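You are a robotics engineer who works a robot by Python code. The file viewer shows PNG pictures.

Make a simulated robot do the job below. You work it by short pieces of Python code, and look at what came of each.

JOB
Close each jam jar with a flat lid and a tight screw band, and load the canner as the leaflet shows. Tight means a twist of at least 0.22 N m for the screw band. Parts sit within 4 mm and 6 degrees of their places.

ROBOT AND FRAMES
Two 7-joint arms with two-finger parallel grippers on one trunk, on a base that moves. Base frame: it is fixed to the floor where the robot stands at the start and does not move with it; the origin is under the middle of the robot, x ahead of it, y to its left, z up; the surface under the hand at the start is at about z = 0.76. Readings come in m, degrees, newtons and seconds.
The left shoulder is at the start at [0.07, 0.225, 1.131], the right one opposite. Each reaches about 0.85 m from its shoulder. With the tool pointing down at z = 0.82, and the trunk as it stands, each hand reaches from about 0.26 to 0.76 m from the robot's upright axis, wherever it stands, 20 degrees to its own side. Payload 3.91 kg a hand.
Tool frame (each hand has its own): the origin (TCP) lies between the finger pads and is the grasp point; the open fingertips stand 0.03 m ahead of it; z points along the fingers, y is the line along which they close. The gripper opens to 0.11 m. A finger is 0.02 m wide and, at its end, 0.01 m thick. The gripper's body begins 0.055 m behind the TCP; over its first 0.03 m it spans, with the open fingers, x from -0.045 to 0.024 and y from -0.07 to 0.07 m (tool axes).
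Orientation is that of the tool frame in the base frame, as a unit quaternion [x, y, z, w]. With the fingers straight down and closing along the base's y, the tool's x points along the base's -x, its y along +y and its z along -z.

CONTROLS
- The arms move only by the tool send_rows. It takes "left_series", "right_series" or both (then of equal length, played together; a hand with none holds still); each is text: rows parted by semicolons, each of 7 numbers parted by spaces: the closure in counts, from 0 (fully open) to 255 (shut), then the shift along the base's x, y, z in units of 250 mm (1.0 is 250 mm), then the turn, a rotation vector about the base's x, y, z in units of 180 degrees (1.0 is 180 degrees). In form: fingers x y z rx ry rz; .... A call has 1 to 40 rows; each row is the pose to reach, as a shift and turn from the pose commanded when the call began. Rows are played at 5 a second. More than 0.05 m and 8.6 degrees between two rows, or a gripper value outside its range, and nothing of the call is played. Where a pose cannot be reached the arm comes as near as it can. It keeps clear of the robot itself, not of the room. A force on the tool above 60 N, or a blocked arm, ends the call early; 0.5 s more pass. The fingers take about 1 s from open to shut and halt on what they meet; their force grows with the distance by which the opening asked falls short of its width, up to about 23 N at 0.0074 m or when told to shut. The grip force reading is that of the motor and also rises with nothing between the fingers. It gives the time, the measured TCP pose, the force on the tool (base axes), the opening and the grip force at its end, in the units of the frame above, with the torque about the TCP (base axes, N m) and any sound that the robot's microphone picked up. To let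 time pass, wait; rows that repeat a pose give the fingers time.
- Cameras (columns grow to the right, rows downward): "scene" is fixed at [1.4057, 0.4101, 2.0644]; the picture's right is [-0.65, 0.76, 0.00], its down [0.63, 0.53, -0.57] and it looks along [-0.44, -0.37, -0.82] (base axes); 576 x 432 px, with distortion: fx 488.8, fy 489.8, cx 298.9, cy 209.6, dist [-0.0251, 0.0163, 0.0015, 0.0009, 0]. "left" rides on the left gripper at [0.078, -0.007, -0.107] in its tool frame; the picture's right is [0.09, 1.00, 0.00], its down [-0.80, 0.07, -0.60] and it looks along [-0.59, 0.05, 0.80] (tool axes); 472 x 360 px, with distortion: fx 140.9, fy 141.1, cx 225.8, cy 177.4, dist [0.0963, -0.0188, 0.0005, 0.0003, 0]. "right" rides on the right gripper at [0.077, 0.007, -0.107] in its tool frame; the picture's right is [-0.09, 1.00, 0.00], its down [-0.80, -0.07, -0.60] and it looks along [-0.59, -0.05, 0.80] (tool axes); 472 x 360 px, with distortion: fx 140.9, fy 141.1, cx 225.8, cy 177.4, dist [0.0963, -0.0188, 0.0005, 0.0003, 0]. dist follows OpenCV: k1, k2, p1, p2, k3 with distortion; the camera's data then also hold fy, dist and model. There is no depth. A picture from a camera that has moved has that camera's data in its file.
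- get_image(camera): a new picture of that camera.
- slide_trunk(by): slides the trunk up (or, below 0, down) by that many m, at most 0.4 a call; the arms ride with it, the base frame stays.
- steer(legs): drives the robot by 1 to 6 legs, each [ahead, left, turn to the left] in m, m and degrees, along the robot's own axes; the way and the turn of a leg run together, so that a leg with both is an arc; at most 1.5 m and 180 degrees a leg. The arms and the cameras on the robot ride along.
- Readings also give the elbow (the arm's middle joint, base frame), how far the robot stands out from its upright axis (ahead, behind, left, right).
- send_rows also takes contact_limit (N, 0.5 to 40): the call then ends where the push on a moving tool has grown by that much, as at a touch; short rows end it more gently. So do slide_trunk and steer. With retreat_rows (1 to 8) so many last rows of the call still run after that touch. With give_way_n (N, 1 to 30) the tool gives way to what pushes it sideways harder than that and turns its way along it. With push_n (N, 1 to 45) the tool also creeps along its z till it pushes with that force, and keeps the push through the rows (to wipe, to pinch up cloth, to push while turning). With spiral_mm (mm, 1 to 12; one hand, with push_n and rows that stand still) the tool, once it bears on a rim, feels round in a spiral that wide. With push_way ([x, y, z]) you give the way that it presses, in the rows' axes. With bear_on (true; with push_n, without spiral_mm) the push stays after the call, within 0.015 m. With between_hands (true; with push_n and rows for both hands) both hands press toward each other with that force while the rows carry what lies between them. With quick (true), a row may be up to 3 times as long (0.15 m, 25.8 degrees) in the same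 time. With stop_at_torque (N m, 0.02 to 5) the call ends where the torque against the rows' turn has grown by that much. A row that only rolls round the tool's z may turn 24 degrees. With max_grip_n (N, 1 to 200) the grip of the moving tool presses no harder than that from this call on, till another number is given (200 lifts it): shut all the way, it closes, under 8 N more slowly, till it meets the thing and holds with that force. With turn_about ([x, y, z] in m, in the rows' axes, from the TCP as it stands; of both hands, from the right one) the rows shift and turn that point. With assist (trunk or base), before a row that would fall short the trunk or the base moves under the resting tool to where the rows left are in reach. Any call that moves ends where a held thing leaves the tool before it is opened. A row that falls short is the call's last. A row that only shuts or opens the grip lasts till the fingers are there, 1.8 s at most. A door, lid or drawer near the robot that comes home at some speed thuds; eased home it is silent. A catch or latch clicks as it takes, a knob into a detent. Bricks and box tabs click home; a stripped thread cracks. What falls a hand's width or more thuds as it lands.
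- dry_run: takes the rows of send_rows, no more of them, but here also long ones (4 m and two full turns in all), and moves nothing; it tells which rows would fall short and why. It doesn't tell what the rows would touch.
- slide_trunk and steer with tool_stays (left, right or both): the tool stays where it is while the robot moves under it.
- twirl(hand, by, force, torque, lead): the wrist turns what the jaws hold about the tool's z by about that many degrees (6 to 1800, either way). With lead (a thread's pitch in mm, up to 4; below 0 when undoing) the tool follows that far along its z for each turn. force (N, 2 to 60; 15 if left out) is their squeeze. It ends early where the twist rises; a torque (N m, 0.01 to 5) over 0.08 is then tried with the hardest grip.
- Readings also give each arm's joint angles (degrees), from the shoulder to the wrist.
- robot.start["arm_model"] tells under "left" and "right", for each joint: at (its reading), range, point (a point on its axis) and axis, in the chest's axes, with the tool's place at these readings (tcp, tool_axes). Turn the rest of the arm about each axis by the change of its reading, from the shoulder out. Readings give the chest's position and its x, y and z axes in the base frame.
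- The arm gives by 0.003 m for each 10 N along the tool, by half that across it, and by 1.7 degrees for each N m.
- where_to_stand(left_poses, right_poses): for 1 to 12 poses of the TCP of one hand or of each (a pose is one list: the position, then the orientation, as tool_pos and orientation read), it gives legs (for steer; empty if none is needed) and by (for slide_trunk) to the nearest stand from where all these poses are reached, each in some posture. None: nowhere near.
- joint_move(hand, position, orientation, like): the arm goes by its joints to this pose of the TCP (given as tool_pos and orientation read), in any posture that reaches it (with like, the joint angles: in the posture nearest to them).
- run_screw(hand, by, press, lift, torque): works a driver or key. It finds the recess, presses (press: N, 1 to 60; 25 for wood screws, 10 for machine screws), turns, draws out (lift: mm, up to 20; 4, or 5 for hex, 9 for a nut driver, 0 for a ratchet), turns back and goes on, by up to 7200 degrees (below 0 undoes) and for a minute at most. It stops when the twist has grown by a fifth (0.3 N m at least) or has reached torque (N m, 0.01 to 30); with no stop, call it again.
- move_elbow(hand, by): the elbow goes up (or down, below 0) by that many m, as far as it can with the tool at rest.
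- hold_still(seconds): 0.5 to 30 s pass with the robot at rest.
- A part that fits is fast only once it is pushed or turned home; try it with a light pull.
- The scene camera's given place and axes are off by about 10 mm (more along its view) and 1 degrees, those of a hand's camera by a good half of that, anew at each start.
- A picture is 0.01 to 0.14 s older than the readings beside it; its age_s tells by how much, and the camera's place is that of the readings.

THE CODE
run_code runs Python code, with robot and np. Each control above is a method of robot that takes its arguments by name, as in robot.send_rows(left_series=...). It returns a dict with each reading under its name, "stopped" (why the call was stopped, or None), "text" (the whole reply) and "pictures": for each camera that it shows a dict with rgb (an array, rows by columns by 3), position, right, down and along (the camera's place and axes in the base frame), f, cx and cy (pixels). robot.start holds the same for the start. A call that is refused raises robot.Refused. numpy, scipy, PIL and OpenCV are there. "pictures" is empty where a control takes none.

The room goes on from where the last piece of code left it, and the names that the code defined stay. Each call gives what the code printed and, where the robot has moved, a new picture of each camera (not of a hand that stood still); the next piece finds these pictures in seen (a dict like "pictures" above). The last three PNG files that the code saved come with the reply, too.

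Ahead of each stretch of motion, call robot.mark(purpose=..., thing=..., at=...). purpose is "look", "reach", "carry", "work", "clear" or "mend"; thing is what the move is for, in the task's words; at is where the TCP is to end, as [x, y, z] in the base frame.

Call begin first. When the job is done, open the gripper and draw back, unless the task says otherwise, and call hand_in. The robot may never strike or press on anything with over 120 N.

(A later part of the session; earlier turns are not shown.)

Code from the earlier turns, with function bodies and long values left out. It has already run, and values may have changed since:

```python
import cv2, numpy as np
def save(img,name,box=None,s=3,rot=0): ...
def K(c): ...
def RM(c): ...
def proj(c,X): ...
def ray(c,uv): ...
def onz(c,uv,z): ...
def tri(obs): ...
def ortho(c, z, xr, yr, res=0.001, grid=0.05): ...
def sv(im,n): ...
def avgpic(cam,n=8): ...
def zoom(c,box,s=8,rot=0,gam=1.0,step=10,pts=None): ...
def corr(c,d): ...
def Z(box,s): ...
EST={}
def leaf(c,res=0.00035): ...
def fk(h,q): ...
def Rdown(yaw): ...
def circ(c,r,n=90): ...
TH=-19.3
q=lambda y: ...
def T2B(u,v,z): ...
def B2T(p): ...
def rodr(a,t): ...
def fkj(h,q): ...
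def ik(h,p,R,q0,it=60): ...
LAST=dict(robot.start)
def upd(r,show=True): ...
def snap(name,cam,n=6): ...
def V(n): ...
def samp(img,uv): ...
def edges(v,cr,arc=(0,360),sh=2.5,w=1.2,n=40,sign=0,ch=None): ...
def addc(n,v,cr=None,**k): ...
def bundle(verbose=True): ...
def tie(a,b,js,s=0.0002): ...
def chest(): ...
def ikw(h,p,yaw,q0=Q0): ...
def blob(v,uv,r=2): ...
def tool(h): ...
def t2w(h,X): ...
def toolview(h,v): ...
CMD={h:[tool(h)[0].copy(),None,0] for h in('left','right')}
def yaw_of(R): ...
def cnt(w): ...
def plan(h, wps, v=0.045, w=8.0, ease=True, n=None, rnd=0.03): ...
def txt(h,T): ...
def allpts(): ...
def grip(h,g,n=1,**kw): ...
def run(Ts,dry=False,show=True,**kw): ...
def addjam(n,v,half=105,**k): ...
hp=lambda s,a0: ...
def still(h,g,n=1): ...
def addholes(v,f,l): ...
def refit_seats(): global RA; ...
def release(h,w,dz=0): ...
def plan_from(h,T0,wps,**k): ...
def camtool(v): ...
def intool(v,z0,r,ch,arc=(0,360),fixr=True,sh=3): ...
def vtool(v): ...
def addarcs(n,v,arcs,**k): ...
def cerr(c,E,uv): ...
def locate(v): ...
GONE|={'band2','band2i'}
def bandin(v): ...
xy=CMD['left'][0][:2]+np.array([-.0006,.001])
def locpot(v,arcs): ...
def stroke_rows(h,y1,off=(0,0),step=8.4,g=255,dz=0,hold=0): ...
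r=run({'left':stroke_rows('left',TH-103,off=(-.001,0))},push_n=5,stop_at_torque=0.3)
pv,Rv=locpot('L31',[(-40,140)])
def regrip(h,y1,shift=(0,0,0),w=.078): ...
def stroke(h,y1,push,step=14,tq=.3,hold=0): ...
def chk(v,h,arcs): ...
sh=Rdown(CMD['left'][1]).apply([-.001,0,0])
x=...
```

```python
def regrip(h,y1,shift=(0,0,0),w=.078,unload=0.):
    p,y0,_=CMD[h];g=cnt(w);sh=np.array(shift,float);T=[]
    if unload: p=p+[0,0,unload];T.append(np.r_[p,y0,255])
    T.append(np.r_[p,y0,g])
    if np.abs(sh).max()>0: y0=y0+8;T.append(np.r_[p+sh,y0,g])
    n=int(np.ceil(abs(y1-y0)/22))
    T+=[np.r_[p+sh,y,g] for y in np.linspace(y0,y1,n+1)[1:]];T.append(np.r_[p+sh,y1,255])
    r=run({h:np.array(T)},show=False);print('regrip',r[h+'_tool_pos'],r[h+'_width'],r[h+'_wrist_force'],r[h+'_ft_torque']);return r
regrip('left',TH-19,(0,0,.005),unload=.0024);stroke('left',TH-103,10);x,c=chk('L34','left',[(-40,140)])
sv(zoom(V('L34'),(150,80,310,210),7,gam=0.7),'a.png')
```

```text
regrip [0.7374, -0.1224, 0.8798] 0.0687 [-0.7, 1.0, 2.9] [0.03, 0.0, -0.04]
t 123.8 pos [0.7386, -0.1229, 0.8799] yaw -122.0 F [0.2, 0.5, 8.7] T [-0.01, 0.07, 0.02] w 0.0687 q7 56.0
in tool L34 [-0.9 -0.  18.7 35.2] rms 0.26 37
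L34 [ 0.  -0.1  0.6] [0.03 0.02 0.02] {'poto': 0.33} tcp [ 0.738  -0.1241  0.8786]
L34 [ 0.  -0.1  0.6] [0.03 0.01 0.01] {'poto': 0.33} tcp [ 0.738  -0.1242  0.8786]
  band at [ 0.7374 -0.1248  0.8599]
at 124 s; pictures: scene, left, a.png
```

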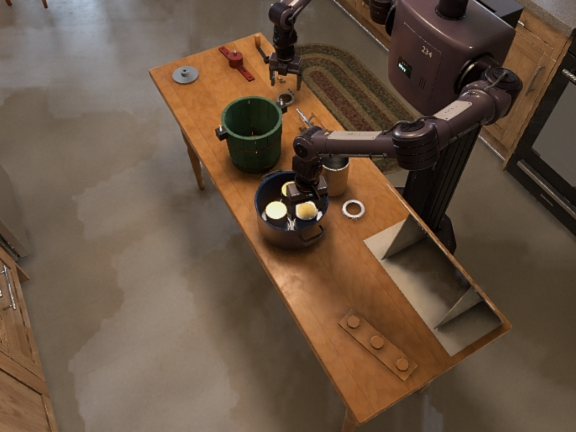

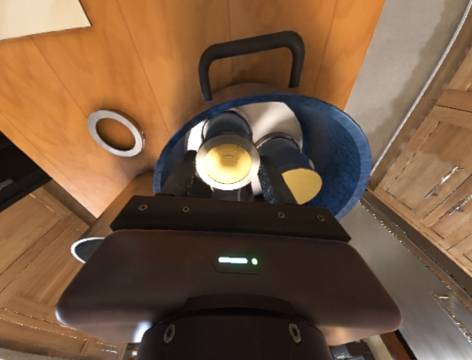

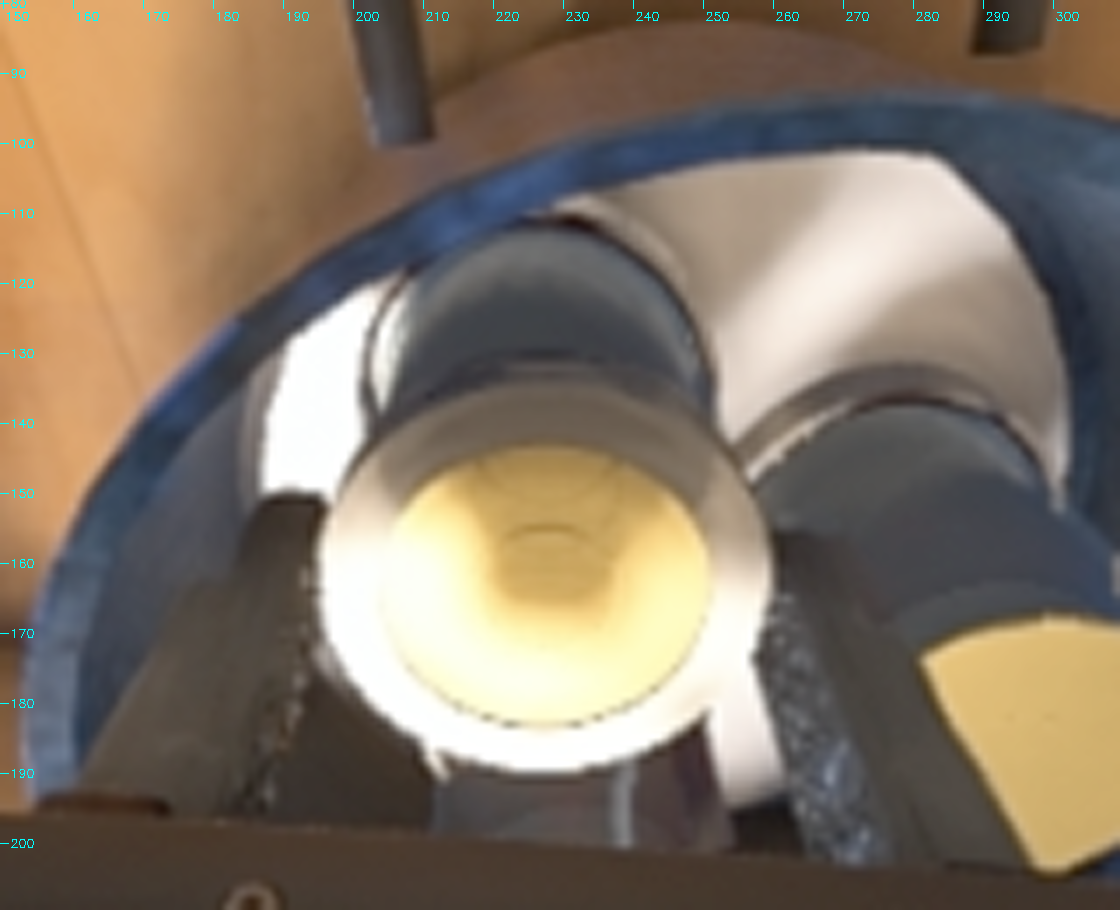

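```python
regrip('left',TH-19,unload=.003);r=stroke('left',TH-103,22,step=6,tq=.3);x,c=chk('L35','left',[(50,140)])
sv(zoom(V('L35'),(100,60,360,210),5,gam=0.7),'a.png')
```

```text
regrip [0.7388, -0.1238, 0.8795] 0.0688 [0.1, -1.1, 1.6] [0.08, -0.09, -0.01]
t 130.1 pos [0.7389, -0.1254, 0.8724] yaw -122.2 F [-2.7, 2.5, 20.3] T [0.05, 0.05, 0.02] w 0.0683 q7 54.8
in tool L35 [-0.2 -0.1 13.4 35.2] rms 0.26 37
L35 [-0.9 -1.  -0.7] [ 0.01 -0.05 -0.01] {'poto': 0.33} tcp [ 0.7372 -0.1248  0.8712]
L35 [-0.9 -1.  -0.7] [ 0.01 -0.05 -0.01] {'poto': 0.32} tcp [ 0.7372 -0.1248  0.8712]
  band at [ 0.737  -0.1249  0.8578]
at 130 s; pictures: scene, left, a.png
```

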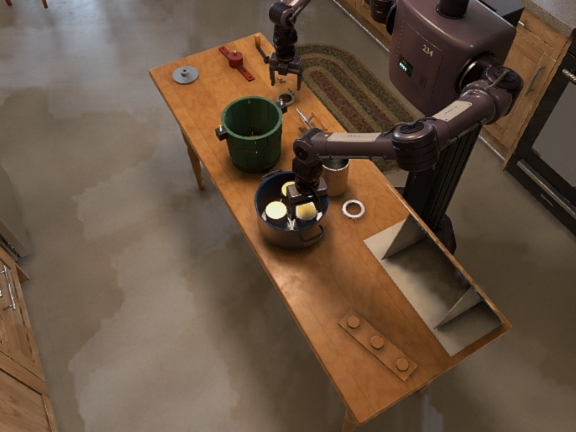

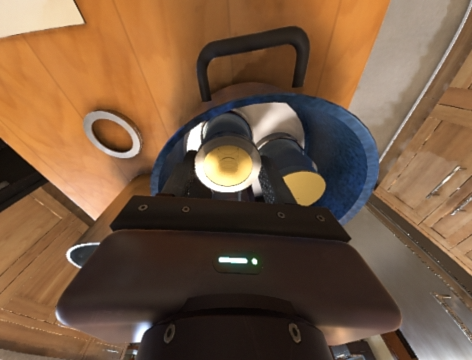

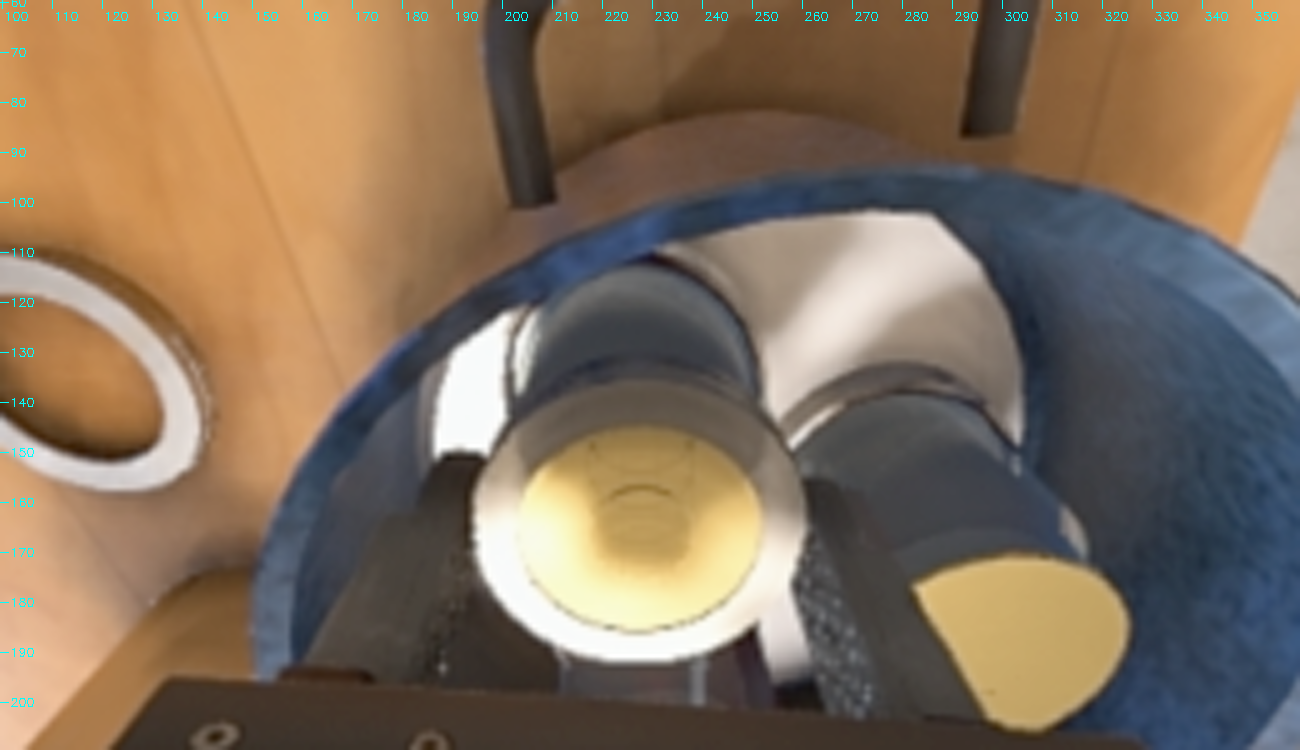

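```python
regrip('left',TH-19,(0,0,.007),unload=.0065);x,c=chk('L36a','left',[(50,240)])
r=stroke('left',TH-103,14,step=6,tq=.3);x,c=chk('L36','left',[(50,140)])
sv(zoom(V('L36a'),(150,100,310,210),6,gam=0.7),'b.png')
sv(zoom(V('L36'),(100,60,360,210),5,gam=0.7),'a.png')
```

```text
regrip [0.7388, -0.124, 0.8763] 0.0691 [-0.2, 0.8, 1.7] [-0.03, 0.01, -0.01]
in tool L36a [-1.  -0.1 17.3 35.2] rms 0.33 44
L36a [-1.  -0.6 -0.6] [0.06 0.04 0.09] {'poto': 0.23} tcp [ 0.7371 -0.1239  0.8772]
L36a [-1.  -0.6 -0.6] [0.07 0.04 0.1 ] {'poto': 0.24} tcp [ 0.7371 -0.1238  0.8772]
  band at [ 0.7377 -0.1245  0.8598]
t 137.3 pos [0.7399, -0.1243, 0.8754] yaw -122.1 F [-1.7, 1.5, 14.4] T [0.05, 0.06, 0.11] w 0.0691 q7 55.4
in tool L36 [-1.  -0.1 16.8 35.2] rms 0.28 37
L36 [ 0.6 -0.4  0. ] [ 0.    0.03 -0.01] {'poto': 0.35} tcp [ 0.7376 -0.1248  0.8748]
L36 [ 0.6 -0.4  0. ] [ 0.    0.03 -0.01] {'poto': 0.35} tcp [ 0.7376 -0.1248  0.8748]
  band at [ 0.737  -0.1255  0.858 ]
at 137 s; pictures: scene, left, b.png, a.png
```

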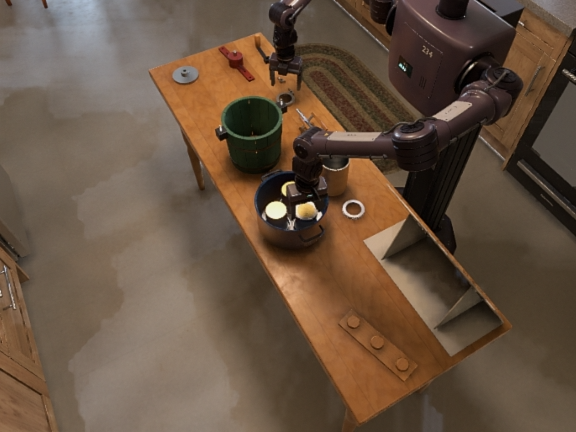

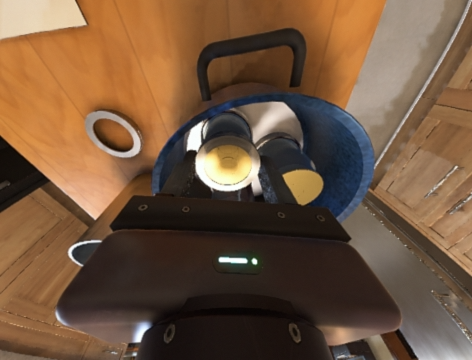

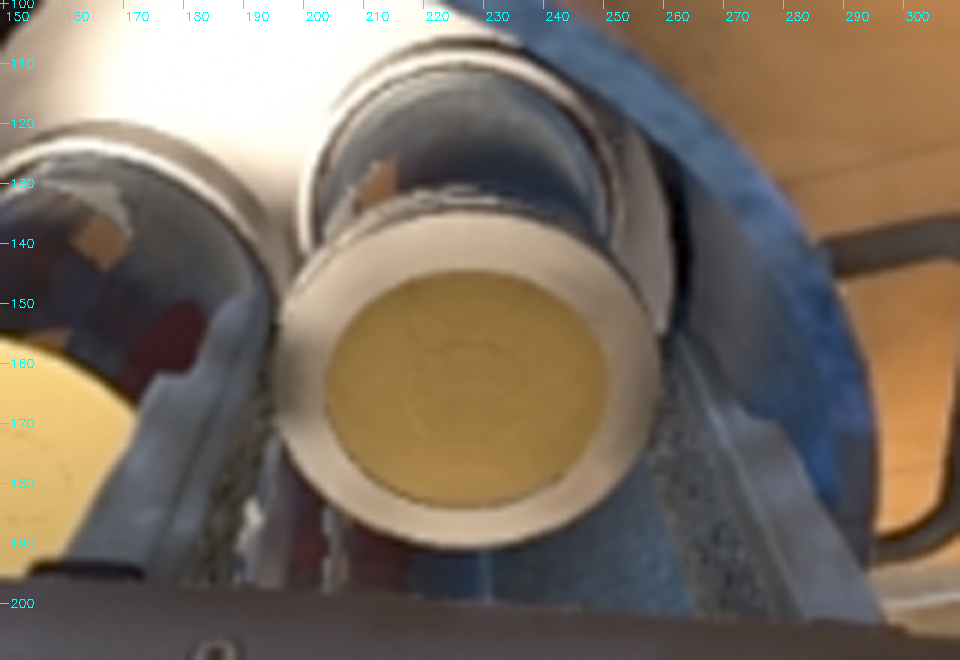

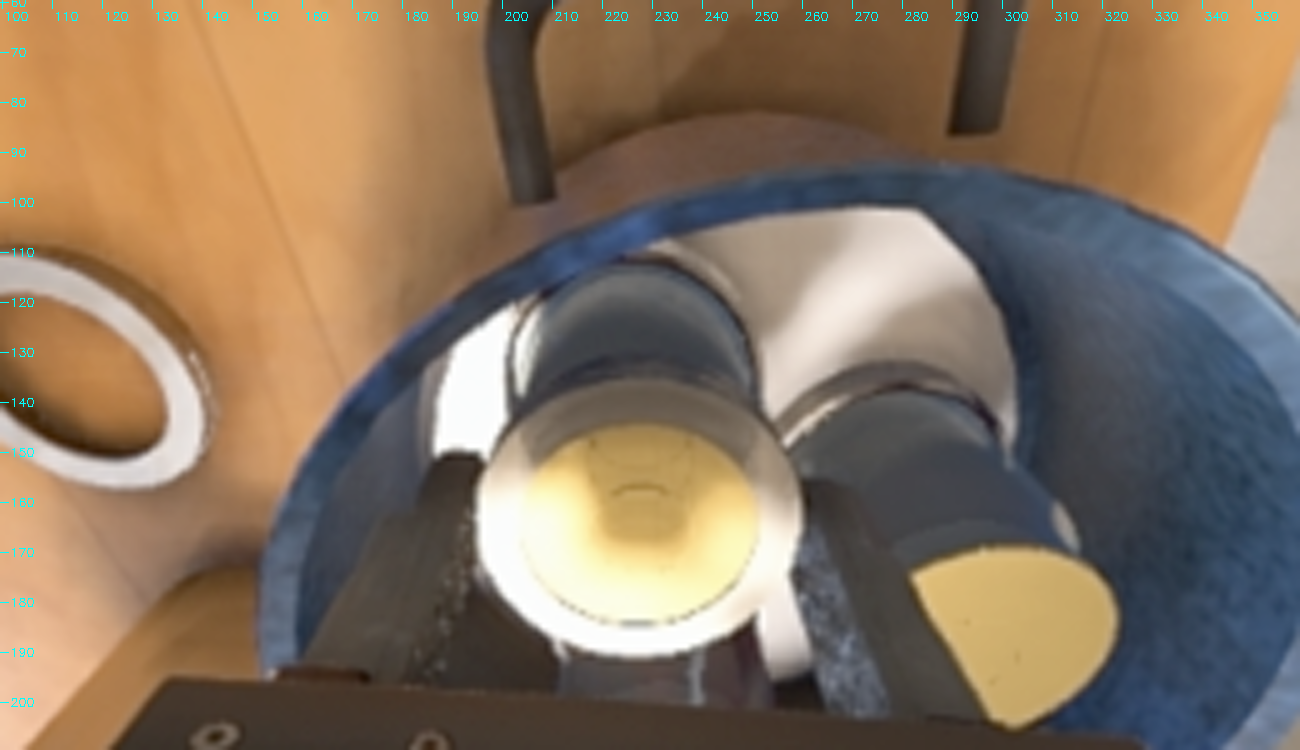

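```python
regrip('left',TH-19,(0,0,.005),unload=.0045);x,c=chk('L37a','left',[(50,240)]);snap('L37a','left',24)
def lidtex(v,c,z=.857,r=.04):
    im=ortho(V(v),z,(c[0]-r,c[0]+r),(c[1]-r,c[1]+r),.0002,0).astype(float).mean(2)
    d=cv2.GaussianBlur(im,(0,0),1.5)-cv2.GaussianBlur(im,(0,0),9)
    return np.clip(128+d*20,0,255).astype(np.uint8)[:400,:400]
cL=EST['lidL']
sv(np.vstack([np.hstack([lidtex(v,cL) for v in('L30','L36a','L37a')]),np.hstack([lidtex(v,cL) for v in('L26','L35','L36')])]),'a.png')
```

```text
regrip [0.7389, -0.1237, 0.8799] 0.0694 [-0.7, -0.1, -0.4] [0.12, -0.08, 0.03]
in tool L37a [-1.3 -0.1 19.9 35.2] rms 0.32 48
L37a [-0.1  0.1  0.6] [0.   0.14 0.09] {'poto': 0.25} tcp [ 0.7372 -0.1238  0.8793]
L37a [-0.1  0.2  0.5] [0.01 0.13 0.08] {'poto': 0.26} tcp [ 0.7372 -0.1237  0.8793]
  band at [ 0.7381 -0.1246  0.8594]
at 141 s; pictures: scene, left, a.png
```

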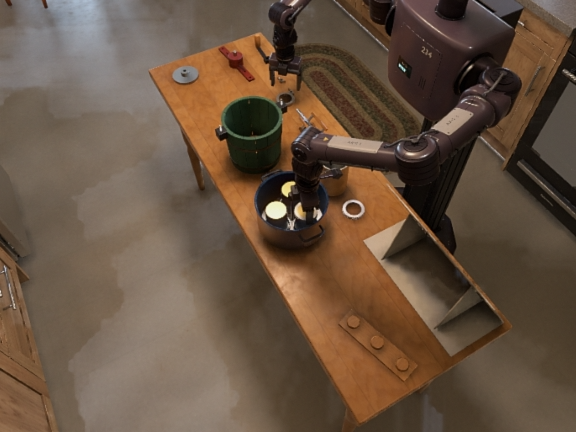

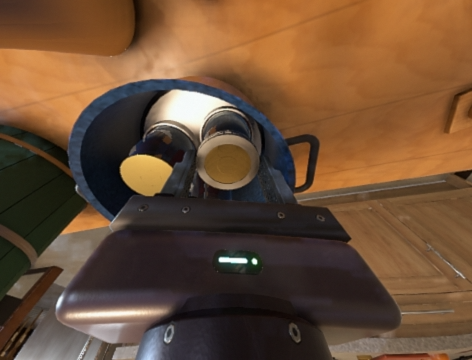

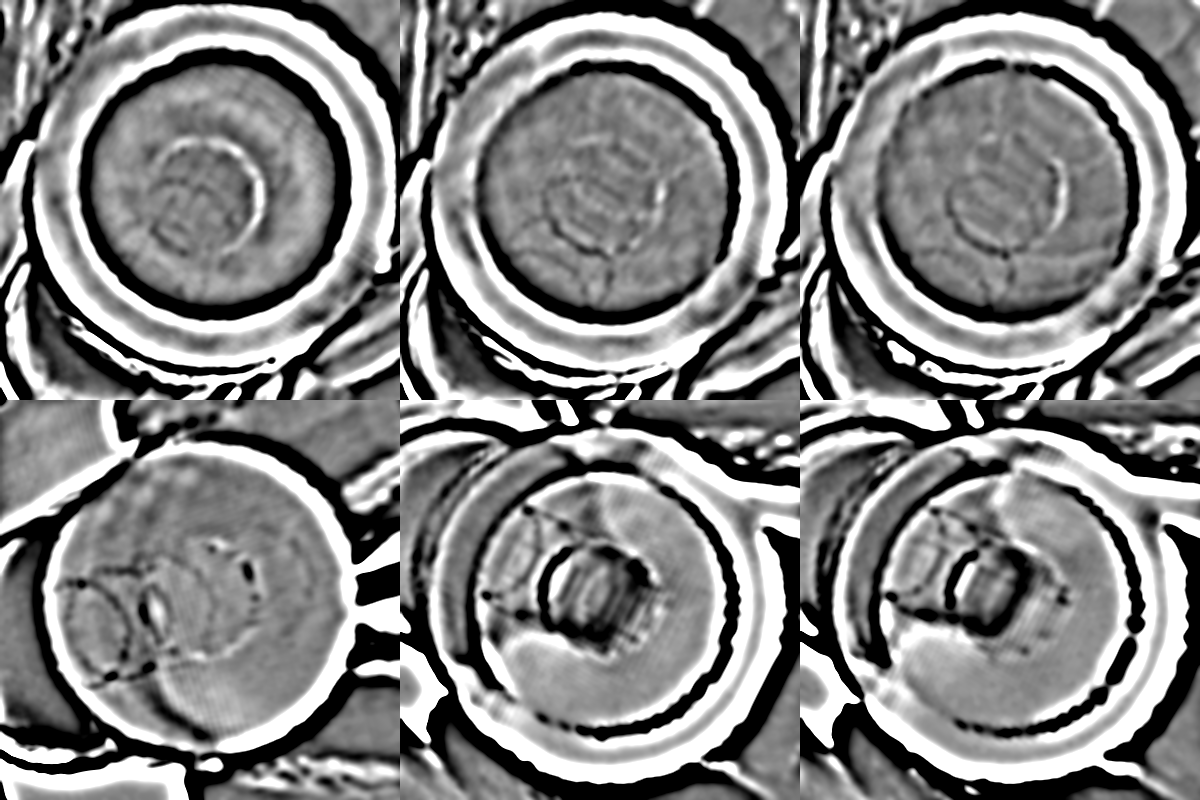

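```python
def tighten(h,by,push,tq,step=3,pre=3,**k):
    T=np.vstack([still(h,255,pre),stroke_rows(h,CMD[h][1]-by,step=step)]) if pre else stroke_rows(h,CMD[h][1]-by,step=step)
    r=run({h:T},push_n=push,stop_at_torque=tq,show=False,**k)
    print('t',r['time'],'pos',r[h+'_tool_pos'],'yaw %.1f'%CMD[h][1],'F',r[h+'_wrist_force'],'T',r[h+'_ft_torque'],'w',r[h+'_width'],'q7',r[h+'_joint angles'][6]);return r
print(CMD['left'])
r=tighten('left',24,19,.27);x,c=chk('L37','left',[(50,200)])
```

```text
[array([ 0.7399, -0.1243,  0.8849]), np.float64(-38.3), np.float64(255.0)]
t 144.1 pos [0.7397, -0.125, 0.8658] yaw -62.4 F [-1.8, 2.3, 17.9] T [0.02, 0.06, 0.18] w 0.0682 q7 110.4
in tool L37 [ 0.7  1.4 20.7 35.2] rms 0.84 37
L37 [-0.8 -0.5  1.2] [0.03 0.   0.04] {'poto': 0.17} tcp [ 0.7383 -0.1246  0.8673]
L37 [-0.8 -0.5  1.3] [0.05 0.   0.04] {'poto': 0.19} tcp [ 0.7383 -0.1246  0.8672]
  band at [ 0.7391 -0.1234  0.8465]
at 144 s; pictures: scene, left
```

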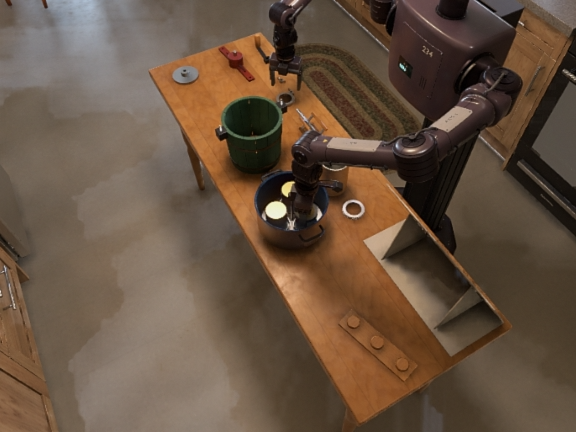

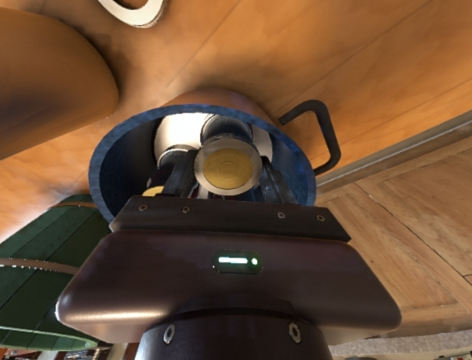

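```python
CMD['left'][0]=np.array([.7384,-.1248,.8617]);p,y0,_=CMD['left']
cb=np.array([.7374,-.1244])
T=[np.r_[p+[0,0,.0055],y0,255],np.r_[p+[0,0,.0055],y0,cnt(.078)],np.r_[cb,.877,y0+6,cnt(.078)],np.r_[cb,.889,y0+13,cnt(.078)],np.r_[cb,.895,y0+20,cnt(.078)],np.r_[cb,.895,y0+26,cnt(.078)],np.r_[cb,.895,y0+30,cnt(.052)],np.r_[cb,.895,y0+30,cnt(.052)]]
robot.mark(purpose='work',thing='screw band',at=[*cb,0.889])
run({'left':np.array(T)})
snap('L38','left');x=intool('L38',.036,.0255,(0,0,1),fixr=False);pv,Rv=locpot('L38',[(50,230)])
sv(zoom(V('L38'),(150,80,310,210),7,gam=0.7,pts=[circ([*cb,.8594],.0352,40),circ([*cb,.8594],.0255,40)]),'a.png')
```

```text
left t 146.2 pos [ 0.7378 -0.1244  0.8926] err [ 0.4  0.  -2.4] yaw -32.6 tilt [-0.11  0.03] F [-0.3, 0.8, 0.4] T [-0.01, 0.03, 0.0] w 0.0522 g 0.0 
  q [90.1, 16.5, -108.7, 80.5, -71.5, 3.0, 141.0] elbowT [0.593 0.361 1.246]
in tool L38 [-4.5 -0.1 36.  26.7] rms 0.28 47
L38 [-0.  -1.2  0.2] [0.02 0.09 0.08] {'poto': 0.23} tcp [ 0.7365 -0.1235  0.8912]
L38 [-0.  -1.1  0.1] [0.02 0.1  0.08] {'poto': 0.23} tcp [ 0.7365 -0.1234  0.8912]
at 146 s; pictures: scene, left, a.png
```

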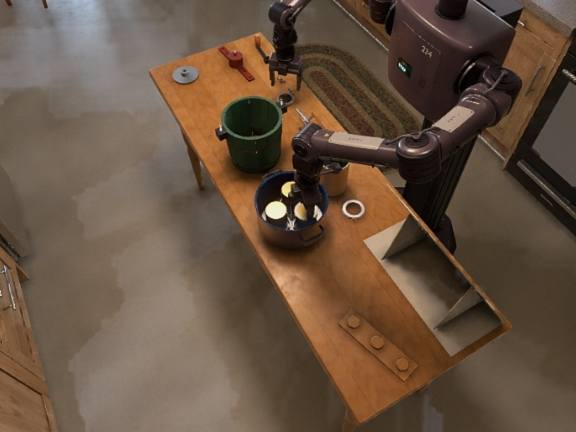

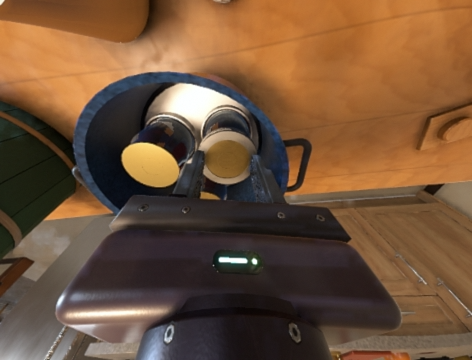

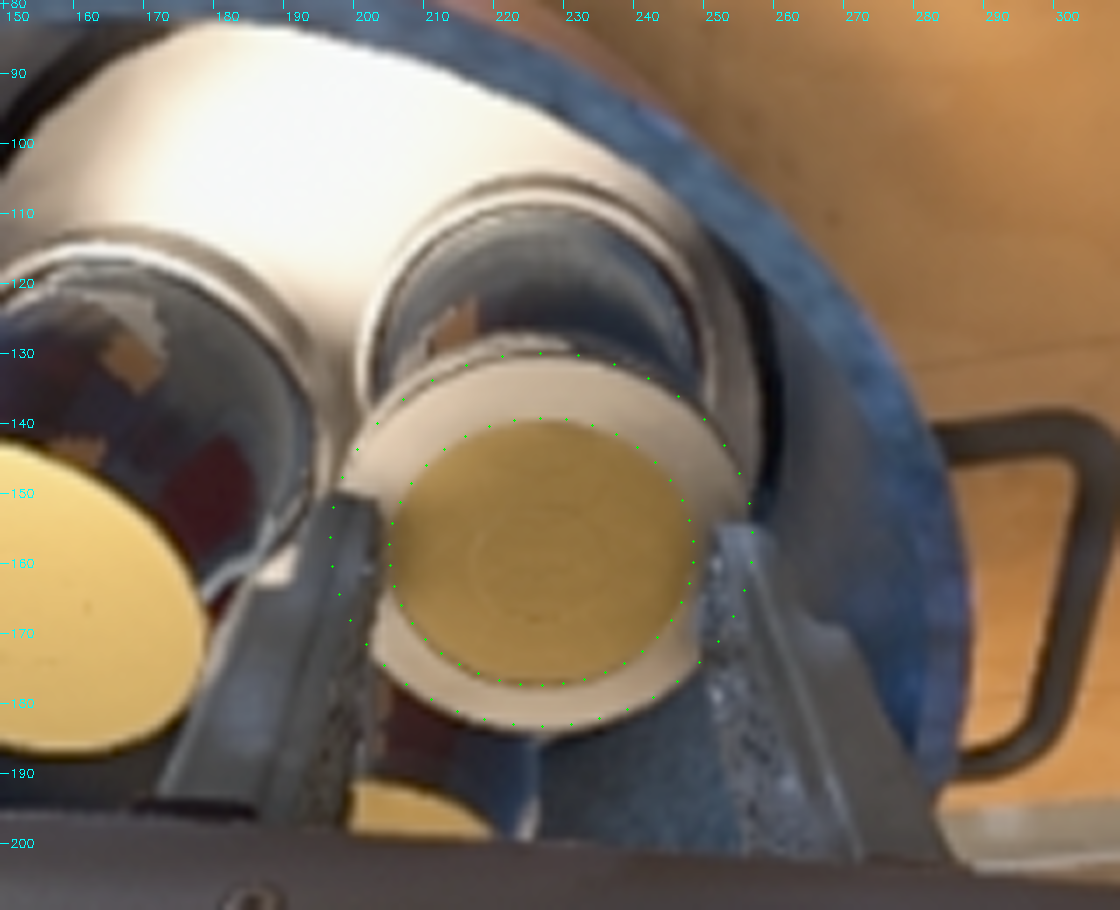

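```python
def toptwist(h,by,push=42,tq=.30,step=3,pre=5,shift=(0,0,0),**k):
    p,y0,g=CMD[h];p=p+np.array(shift,float);n=int(np.ceil(by/step))
    T=np.array([np.r_[p,y0,g]]*pre+[np.r_[p,y,g] for y in np.linspace(y0,y0-by,n+1)[1:]])
    r=run({h:T},push_n=push,stop_at_torque=tq,show=False,**k)
    print('t',r['time'],'pos',r[h+'_tool_pos'],'turned %.1f'%(y0-CMD[h][1]),'F',r[h+'_wrist_force'],'T',r[h+'_ft_torque'],'w',r[h+'_width'],'q7',r[h+'_joint angles'][6]);return r
r=toptwist('left',45,shift=(.0012,-.0008,0))
snap('L39','left');pv,Rv=locpot('L39',[(50,180)])
sv(zoom(V('L39'),(120,80,340,210),6,gam=0.7,pts=[circ([*cb,.8594],.0352,40),circ([*cb,.8594],.0255,40)]),'a.png')
```

```text
>> stopped in row 7 (left hand): the torque grew by the amount asked; the commanded pose is now the measured one ['stopped in row 7 (left hand): the torque grew by the amount asked; the commanded pose is now the measured one']
t 148.1 pos [0.7407, -0.1271, 0.8902] turned 1.2 F [-2.2, 1.5, 6.0] T [0.02, 0.04, 0.03] w 0.0522 q7 139.1
L39 [-1.6  0.3 -0.6] [-0.01 -0.04  0.02] {'poto': 0.21} tcp [ 0.7394 -0.127   0.8904]
L39 [-1.6  0.3 -0.6] [-0.02 -0.04  0.02] {'poto': 0.19} tcp [ 0.7394 -0.127   0.8905]
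at 148 s; pictures: scene, left, a.png
```

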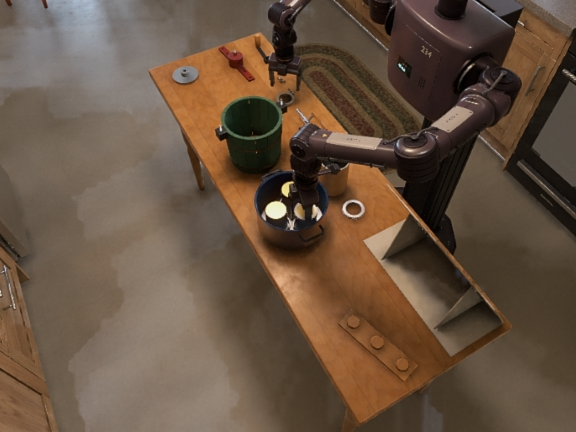

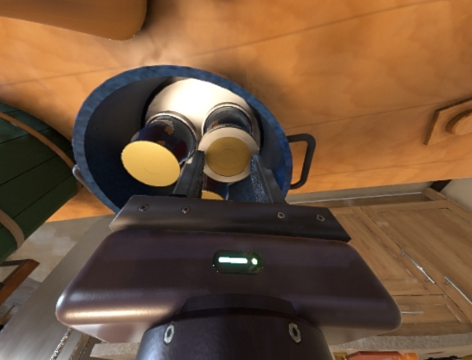

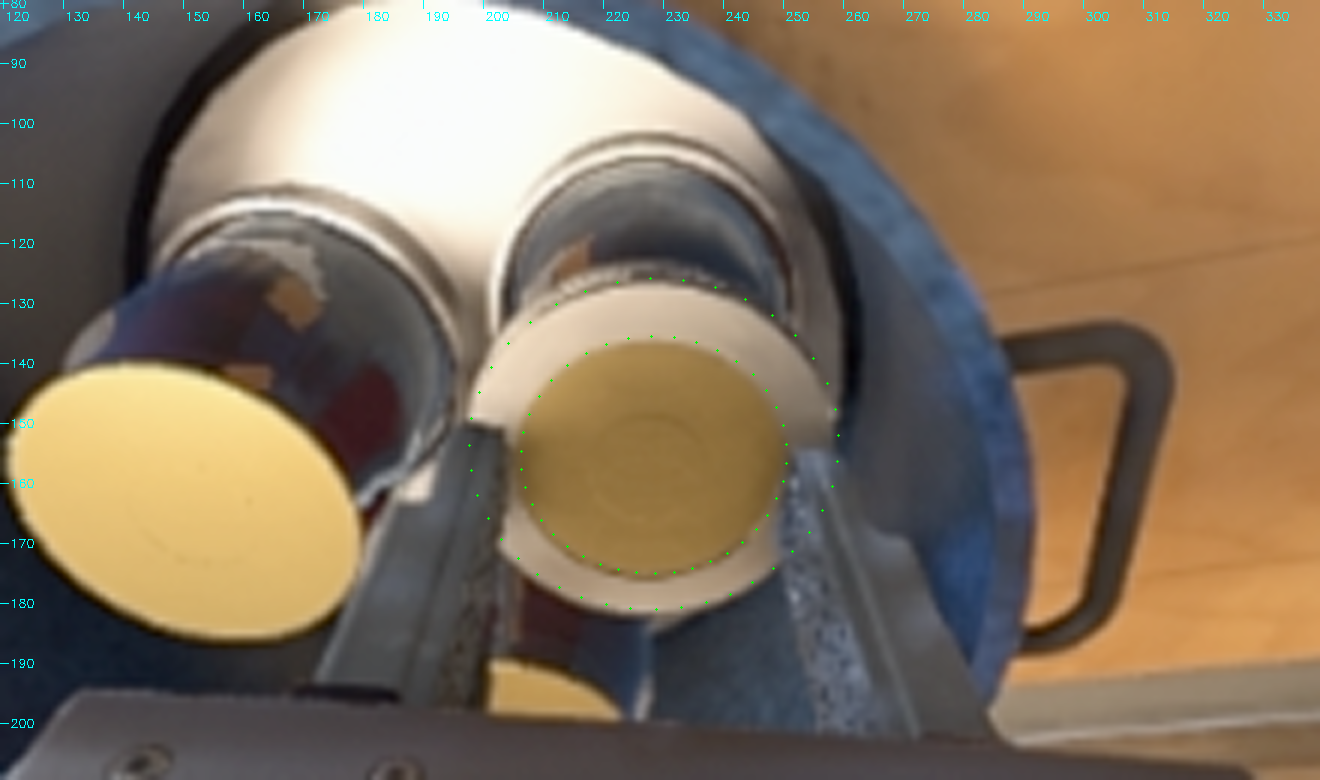

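```python
r=toptwist('left',10,push=38,tq=.46,step=1.5,pre=5,shift=(-.002,.002,0))
snap('L40','left');pv,Rv=locpot('L40',[(50,180)])
sv(zoom(V('L40'),(120,80,340,210),6,gam=0.7,pts=[circ([*cb,.8594],.0352,40),circ([*cb,.8594],.0255,40),circ(EST['lidR'][:3],.0313,40)]),'a.png')
```

```text
t 152.3 pos [0.7405, -0.1267, 0.8899] turned 9.9 F [-1.3, 0.3, 36.8] T [0.05, 0.13, 0.26] w 0.0522 q7 129.3
L40 [-0.3 -0.1  0.2] [-0.    0.    0.02] {'poto': 0.16} tcp [ 0.7388 -0.1274  0.8901]
L40 [-0.3 -0.2  0.2] [-0.    0.    0.02] {'poto': 0.16} tcp [ 0.7388 -0.1274  0.8901]
at 152 s; pictures: scene, left, a.png
```

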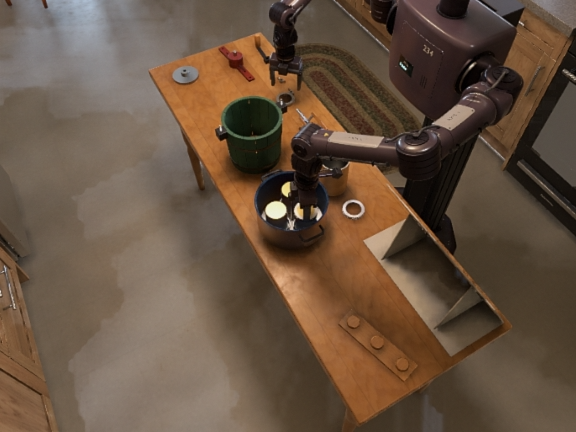

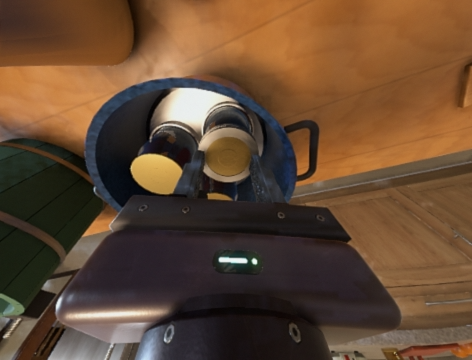

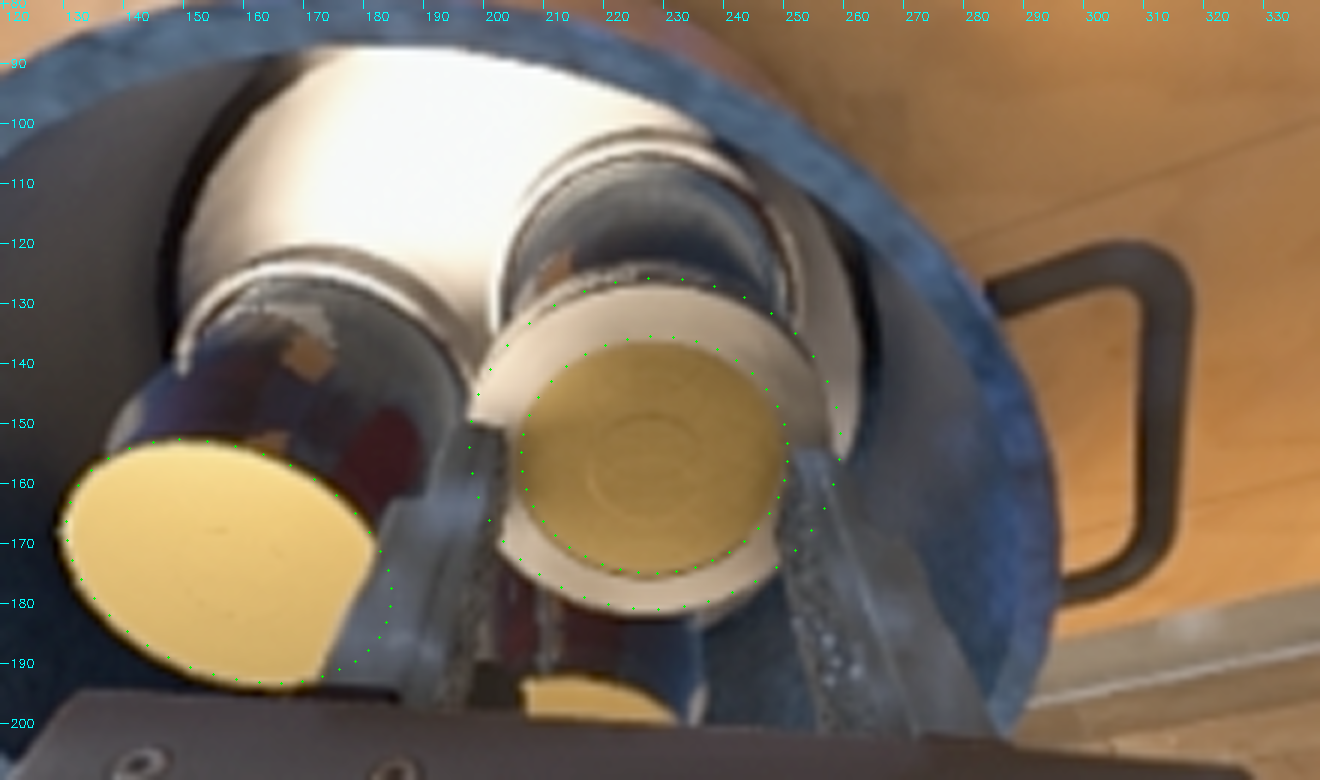

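```python
CMD['left'][0]=np.array([.7375,-.1255,.8901-.011]);p,y0,g=CMD['left'];b1=EST['band1'][:2].copy()
T0=np.array([np.r_[p+[0,0,.007],y0,g],np.r_[p+[0,0,.018],y0,g]])
TL_=plan_from('left',T0,[([p[0],p[1],.95],None,None),([*b1,.95],TH-85,cnt(.086)),([*b1,.86],TH-90,None)],rnd=.03)
if run({'left':plan_from('left',TL_,[([*b1,.793],None,None)])},dry=True):
    robot.mark(purpose='reach',thing='screw band',at=[*b1,0.793])
    run({'left':TL_});snap('L41','left');snap('S41','scene');x=intool('L41',.087,.0352,(0,0,-1),sh=4)
    c,A=chest();Pp=fkj('left',LAST['left_joint angles'])[2]@A+c;print(np.round([B2T(a) for a in Pp],3))
    sv(zoom(V('L41'),(60,0,420,210),4,gam=0.7),'b.png')
    sv(zoom(V('S41'),(245,120,480,290),6,gam=0.7),'c.png')
```

```text
19 rows: every row is in reach
left t 155.7 pos [ 0.5857 -0.0483  0.8532] err [ 0.6  1.9 -6.8] yaw -109.8 tilt [-0.13  0.19] F [0.5, -0.5, 0.6] T [0.0, -0.03, 0.01] w 0.0854 g 0.1 
  q [94.5, 23.1, -123.4, 116.6, -59.4, -9.8, 88.8] elbowT [0.581 0.396 1.264]
in tool L41 [-1.8  2.8 79.8 35.2] rms 0.2 57
[[0.297 0.222 1.254]
 [0.297 0.292 1.254]
 [0.38  0.327 1.26 ]
 [0.579 0.395 1.265]
 [0.577 0.149 1.119]
 [0.564 0.149 1.045]
 [0.564 0.149 0.99 ]]
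at 156 s; pictures: scene, left, b.png, c.png
```

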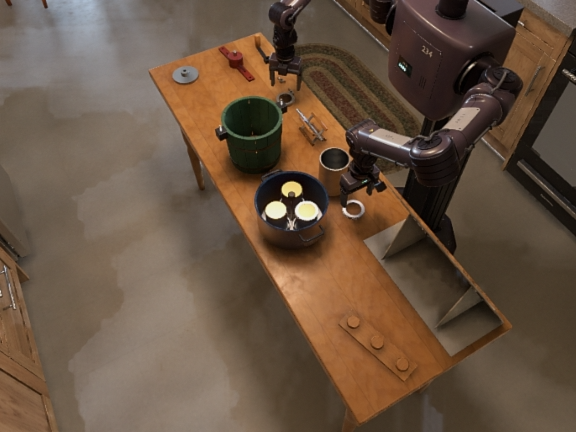

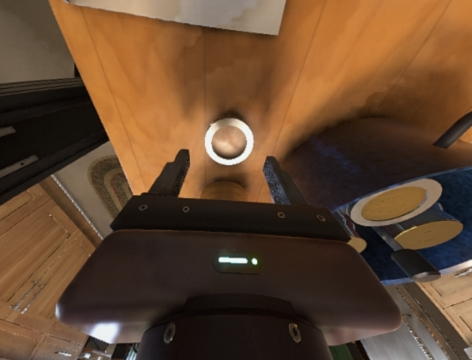

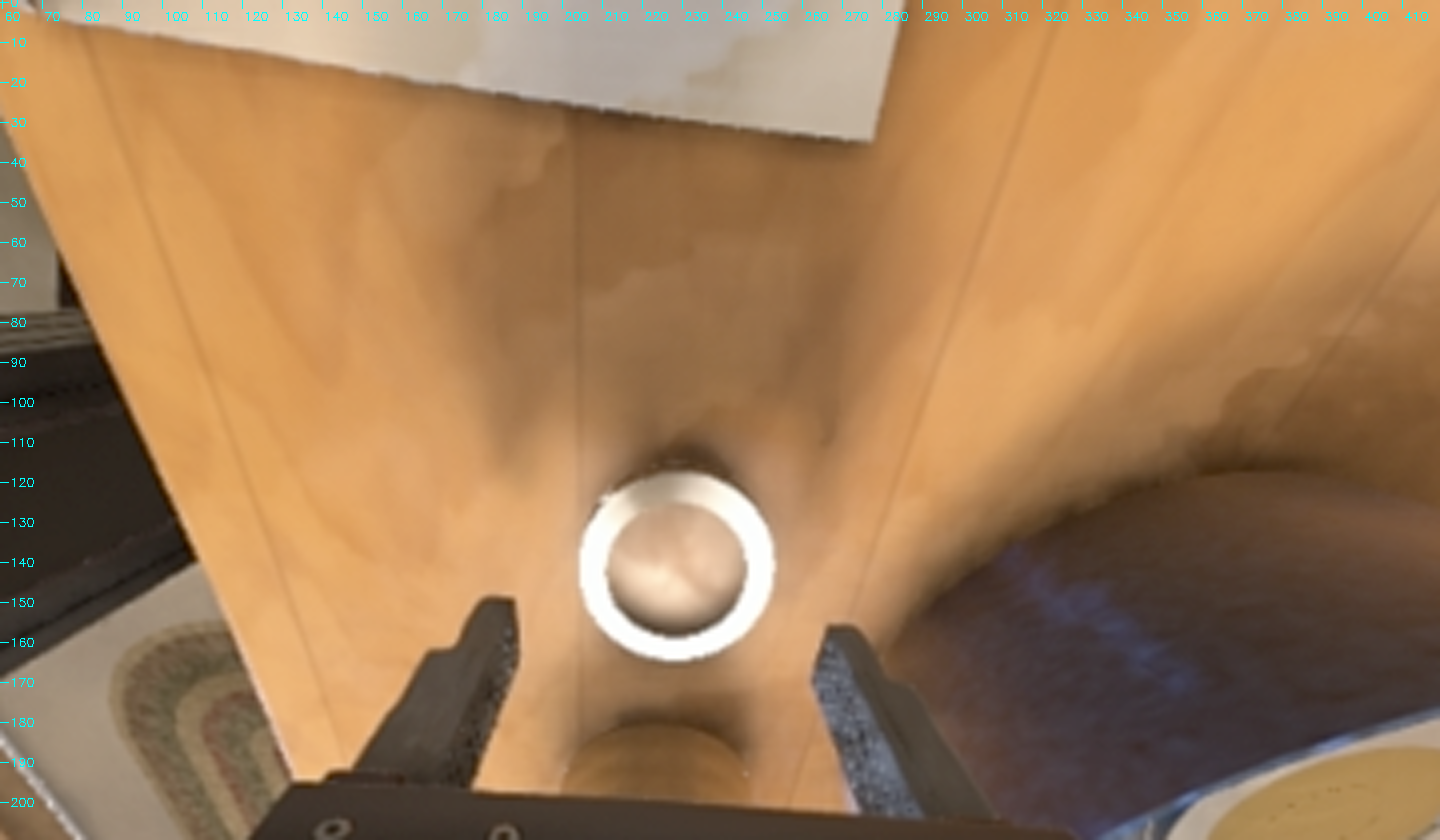

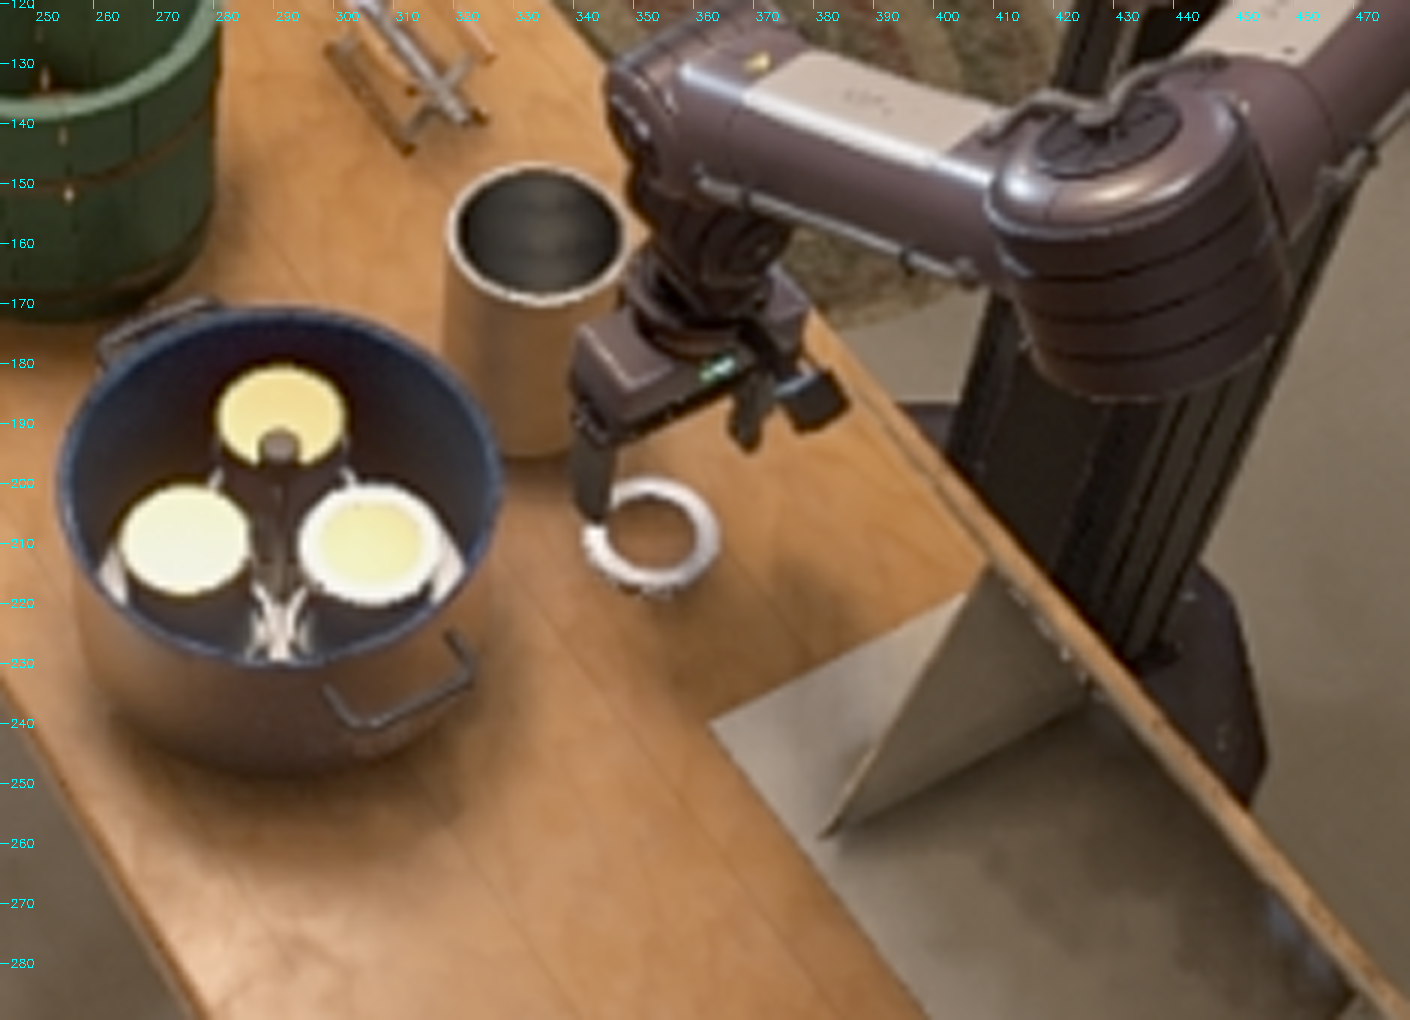

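```python
y=CMD['left'][1];pt=EST['band1'][:3]-Rdown(y).apply(x[:3]);print(pt,camtool('L41')[0]);CMD['left'][0]=pt
T=plan('left',[([*b1,.83],TH-107,None),([*b1,.7932],TH-108,None)],v=.025)
run({'left':np.vstack([T,np.r_[T[-1,:4],255]])});snap('L42','left');x=bandin('L42');GONE|={'band1','band1i'}
p=CMD['left'][0].copy();t=(EST['rimF'][:2]+EST['lidF'][:2])/2-Rdown(TH-139).apply([x[0],0,0])[:2]
TL_=plan('left',[([p[0],p[1],.965],None,None),([*t,.965],TH-139,None),([*t,.90],None,None)],rnd=.03)
if LAST['left_width']>.066 and run({'left':TL_},dry=True):
    robot.mark(purpose='carry',thing='screw band',at=[*t,0.884])
    run({'left':TL_});snap('L43','left');x=bandin('L43');pv,Rv=locpot('L43',[(-75,120)])
    bc=pv+Rv.apply(x);print(bc,EST['lidF'][:2]-bc[:2],EST['rimF'][:2]-bc[:2])
    sv(zoom(V('L43'),(70,20,370,220),5,gam=0.7,pts=[circ(EST[n][:3],EST[n][3],40) for n in('poto','lidF','lidR')]),'a.png')
```

```text
[ 0.58303854 -0.04750775  0.85304282] [ 0.58287092 -0.04805004  0.85357808]
left t 158.3 pos [ 0.587  -0.0509  0.7942] err [ 1.9 -0.7  1. ] yaw -127.9 tilt [ 0.26 -0.  ] F [0.4, 0.4, 0.4] T [0.01, 0.01, 0.02] w 0.069 g 22.7 
  q [86.8, 19.9, -127.1, 107.9, -54.0, -14.2, 65.8] elbowT [0.585 0.381 1.225]
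in tool L42 [ 0.5 -0.  19.9 35.2] rms 0.16 46
in tool L42 [ 0.8 -0.1 19.9 25.6] rms 0.16 40
13 rows: every row is in reach
left t 161.5 pos [ 0.7972 -0.1957  0.8989] err [ 3.2 -1.  -1.1] yaw -158.8 tilt [-0.11 -0.02] F [0.4, -0.4, -0.3] T [0.01, -0.02, -0.01] w 0.069 g 23.0 
  q [96.1, -5.5, -128.6, 52.2, -60.5, 27.9, 13.5] elbowT [0.598 0.25  1.274]
in tool L43 [ 0.3  0.  20.  35.2] rms 0.27 46
in tool L43 [ 0.9 -0.2 20.  25.8] rms 0.21 37
L43 [0.3 0.5 0.8] [-0.02  0.02 -0.01] {'poto': 0.15} tcp [ 0.7955 -0.1956  0.8997]
L43 [0.3 0.5 0.8] [-0.02  0.01 -0.02] {'poto': 0.23} tcp [ 0.7955 -0.1956  0.8996]
[ 0.7960257  -0.19523045  0.87966482] [-0.00165201  0.00079488] [-0.00108954  0.00078933]
at 162 s; pictures: scene, left, a.png
```

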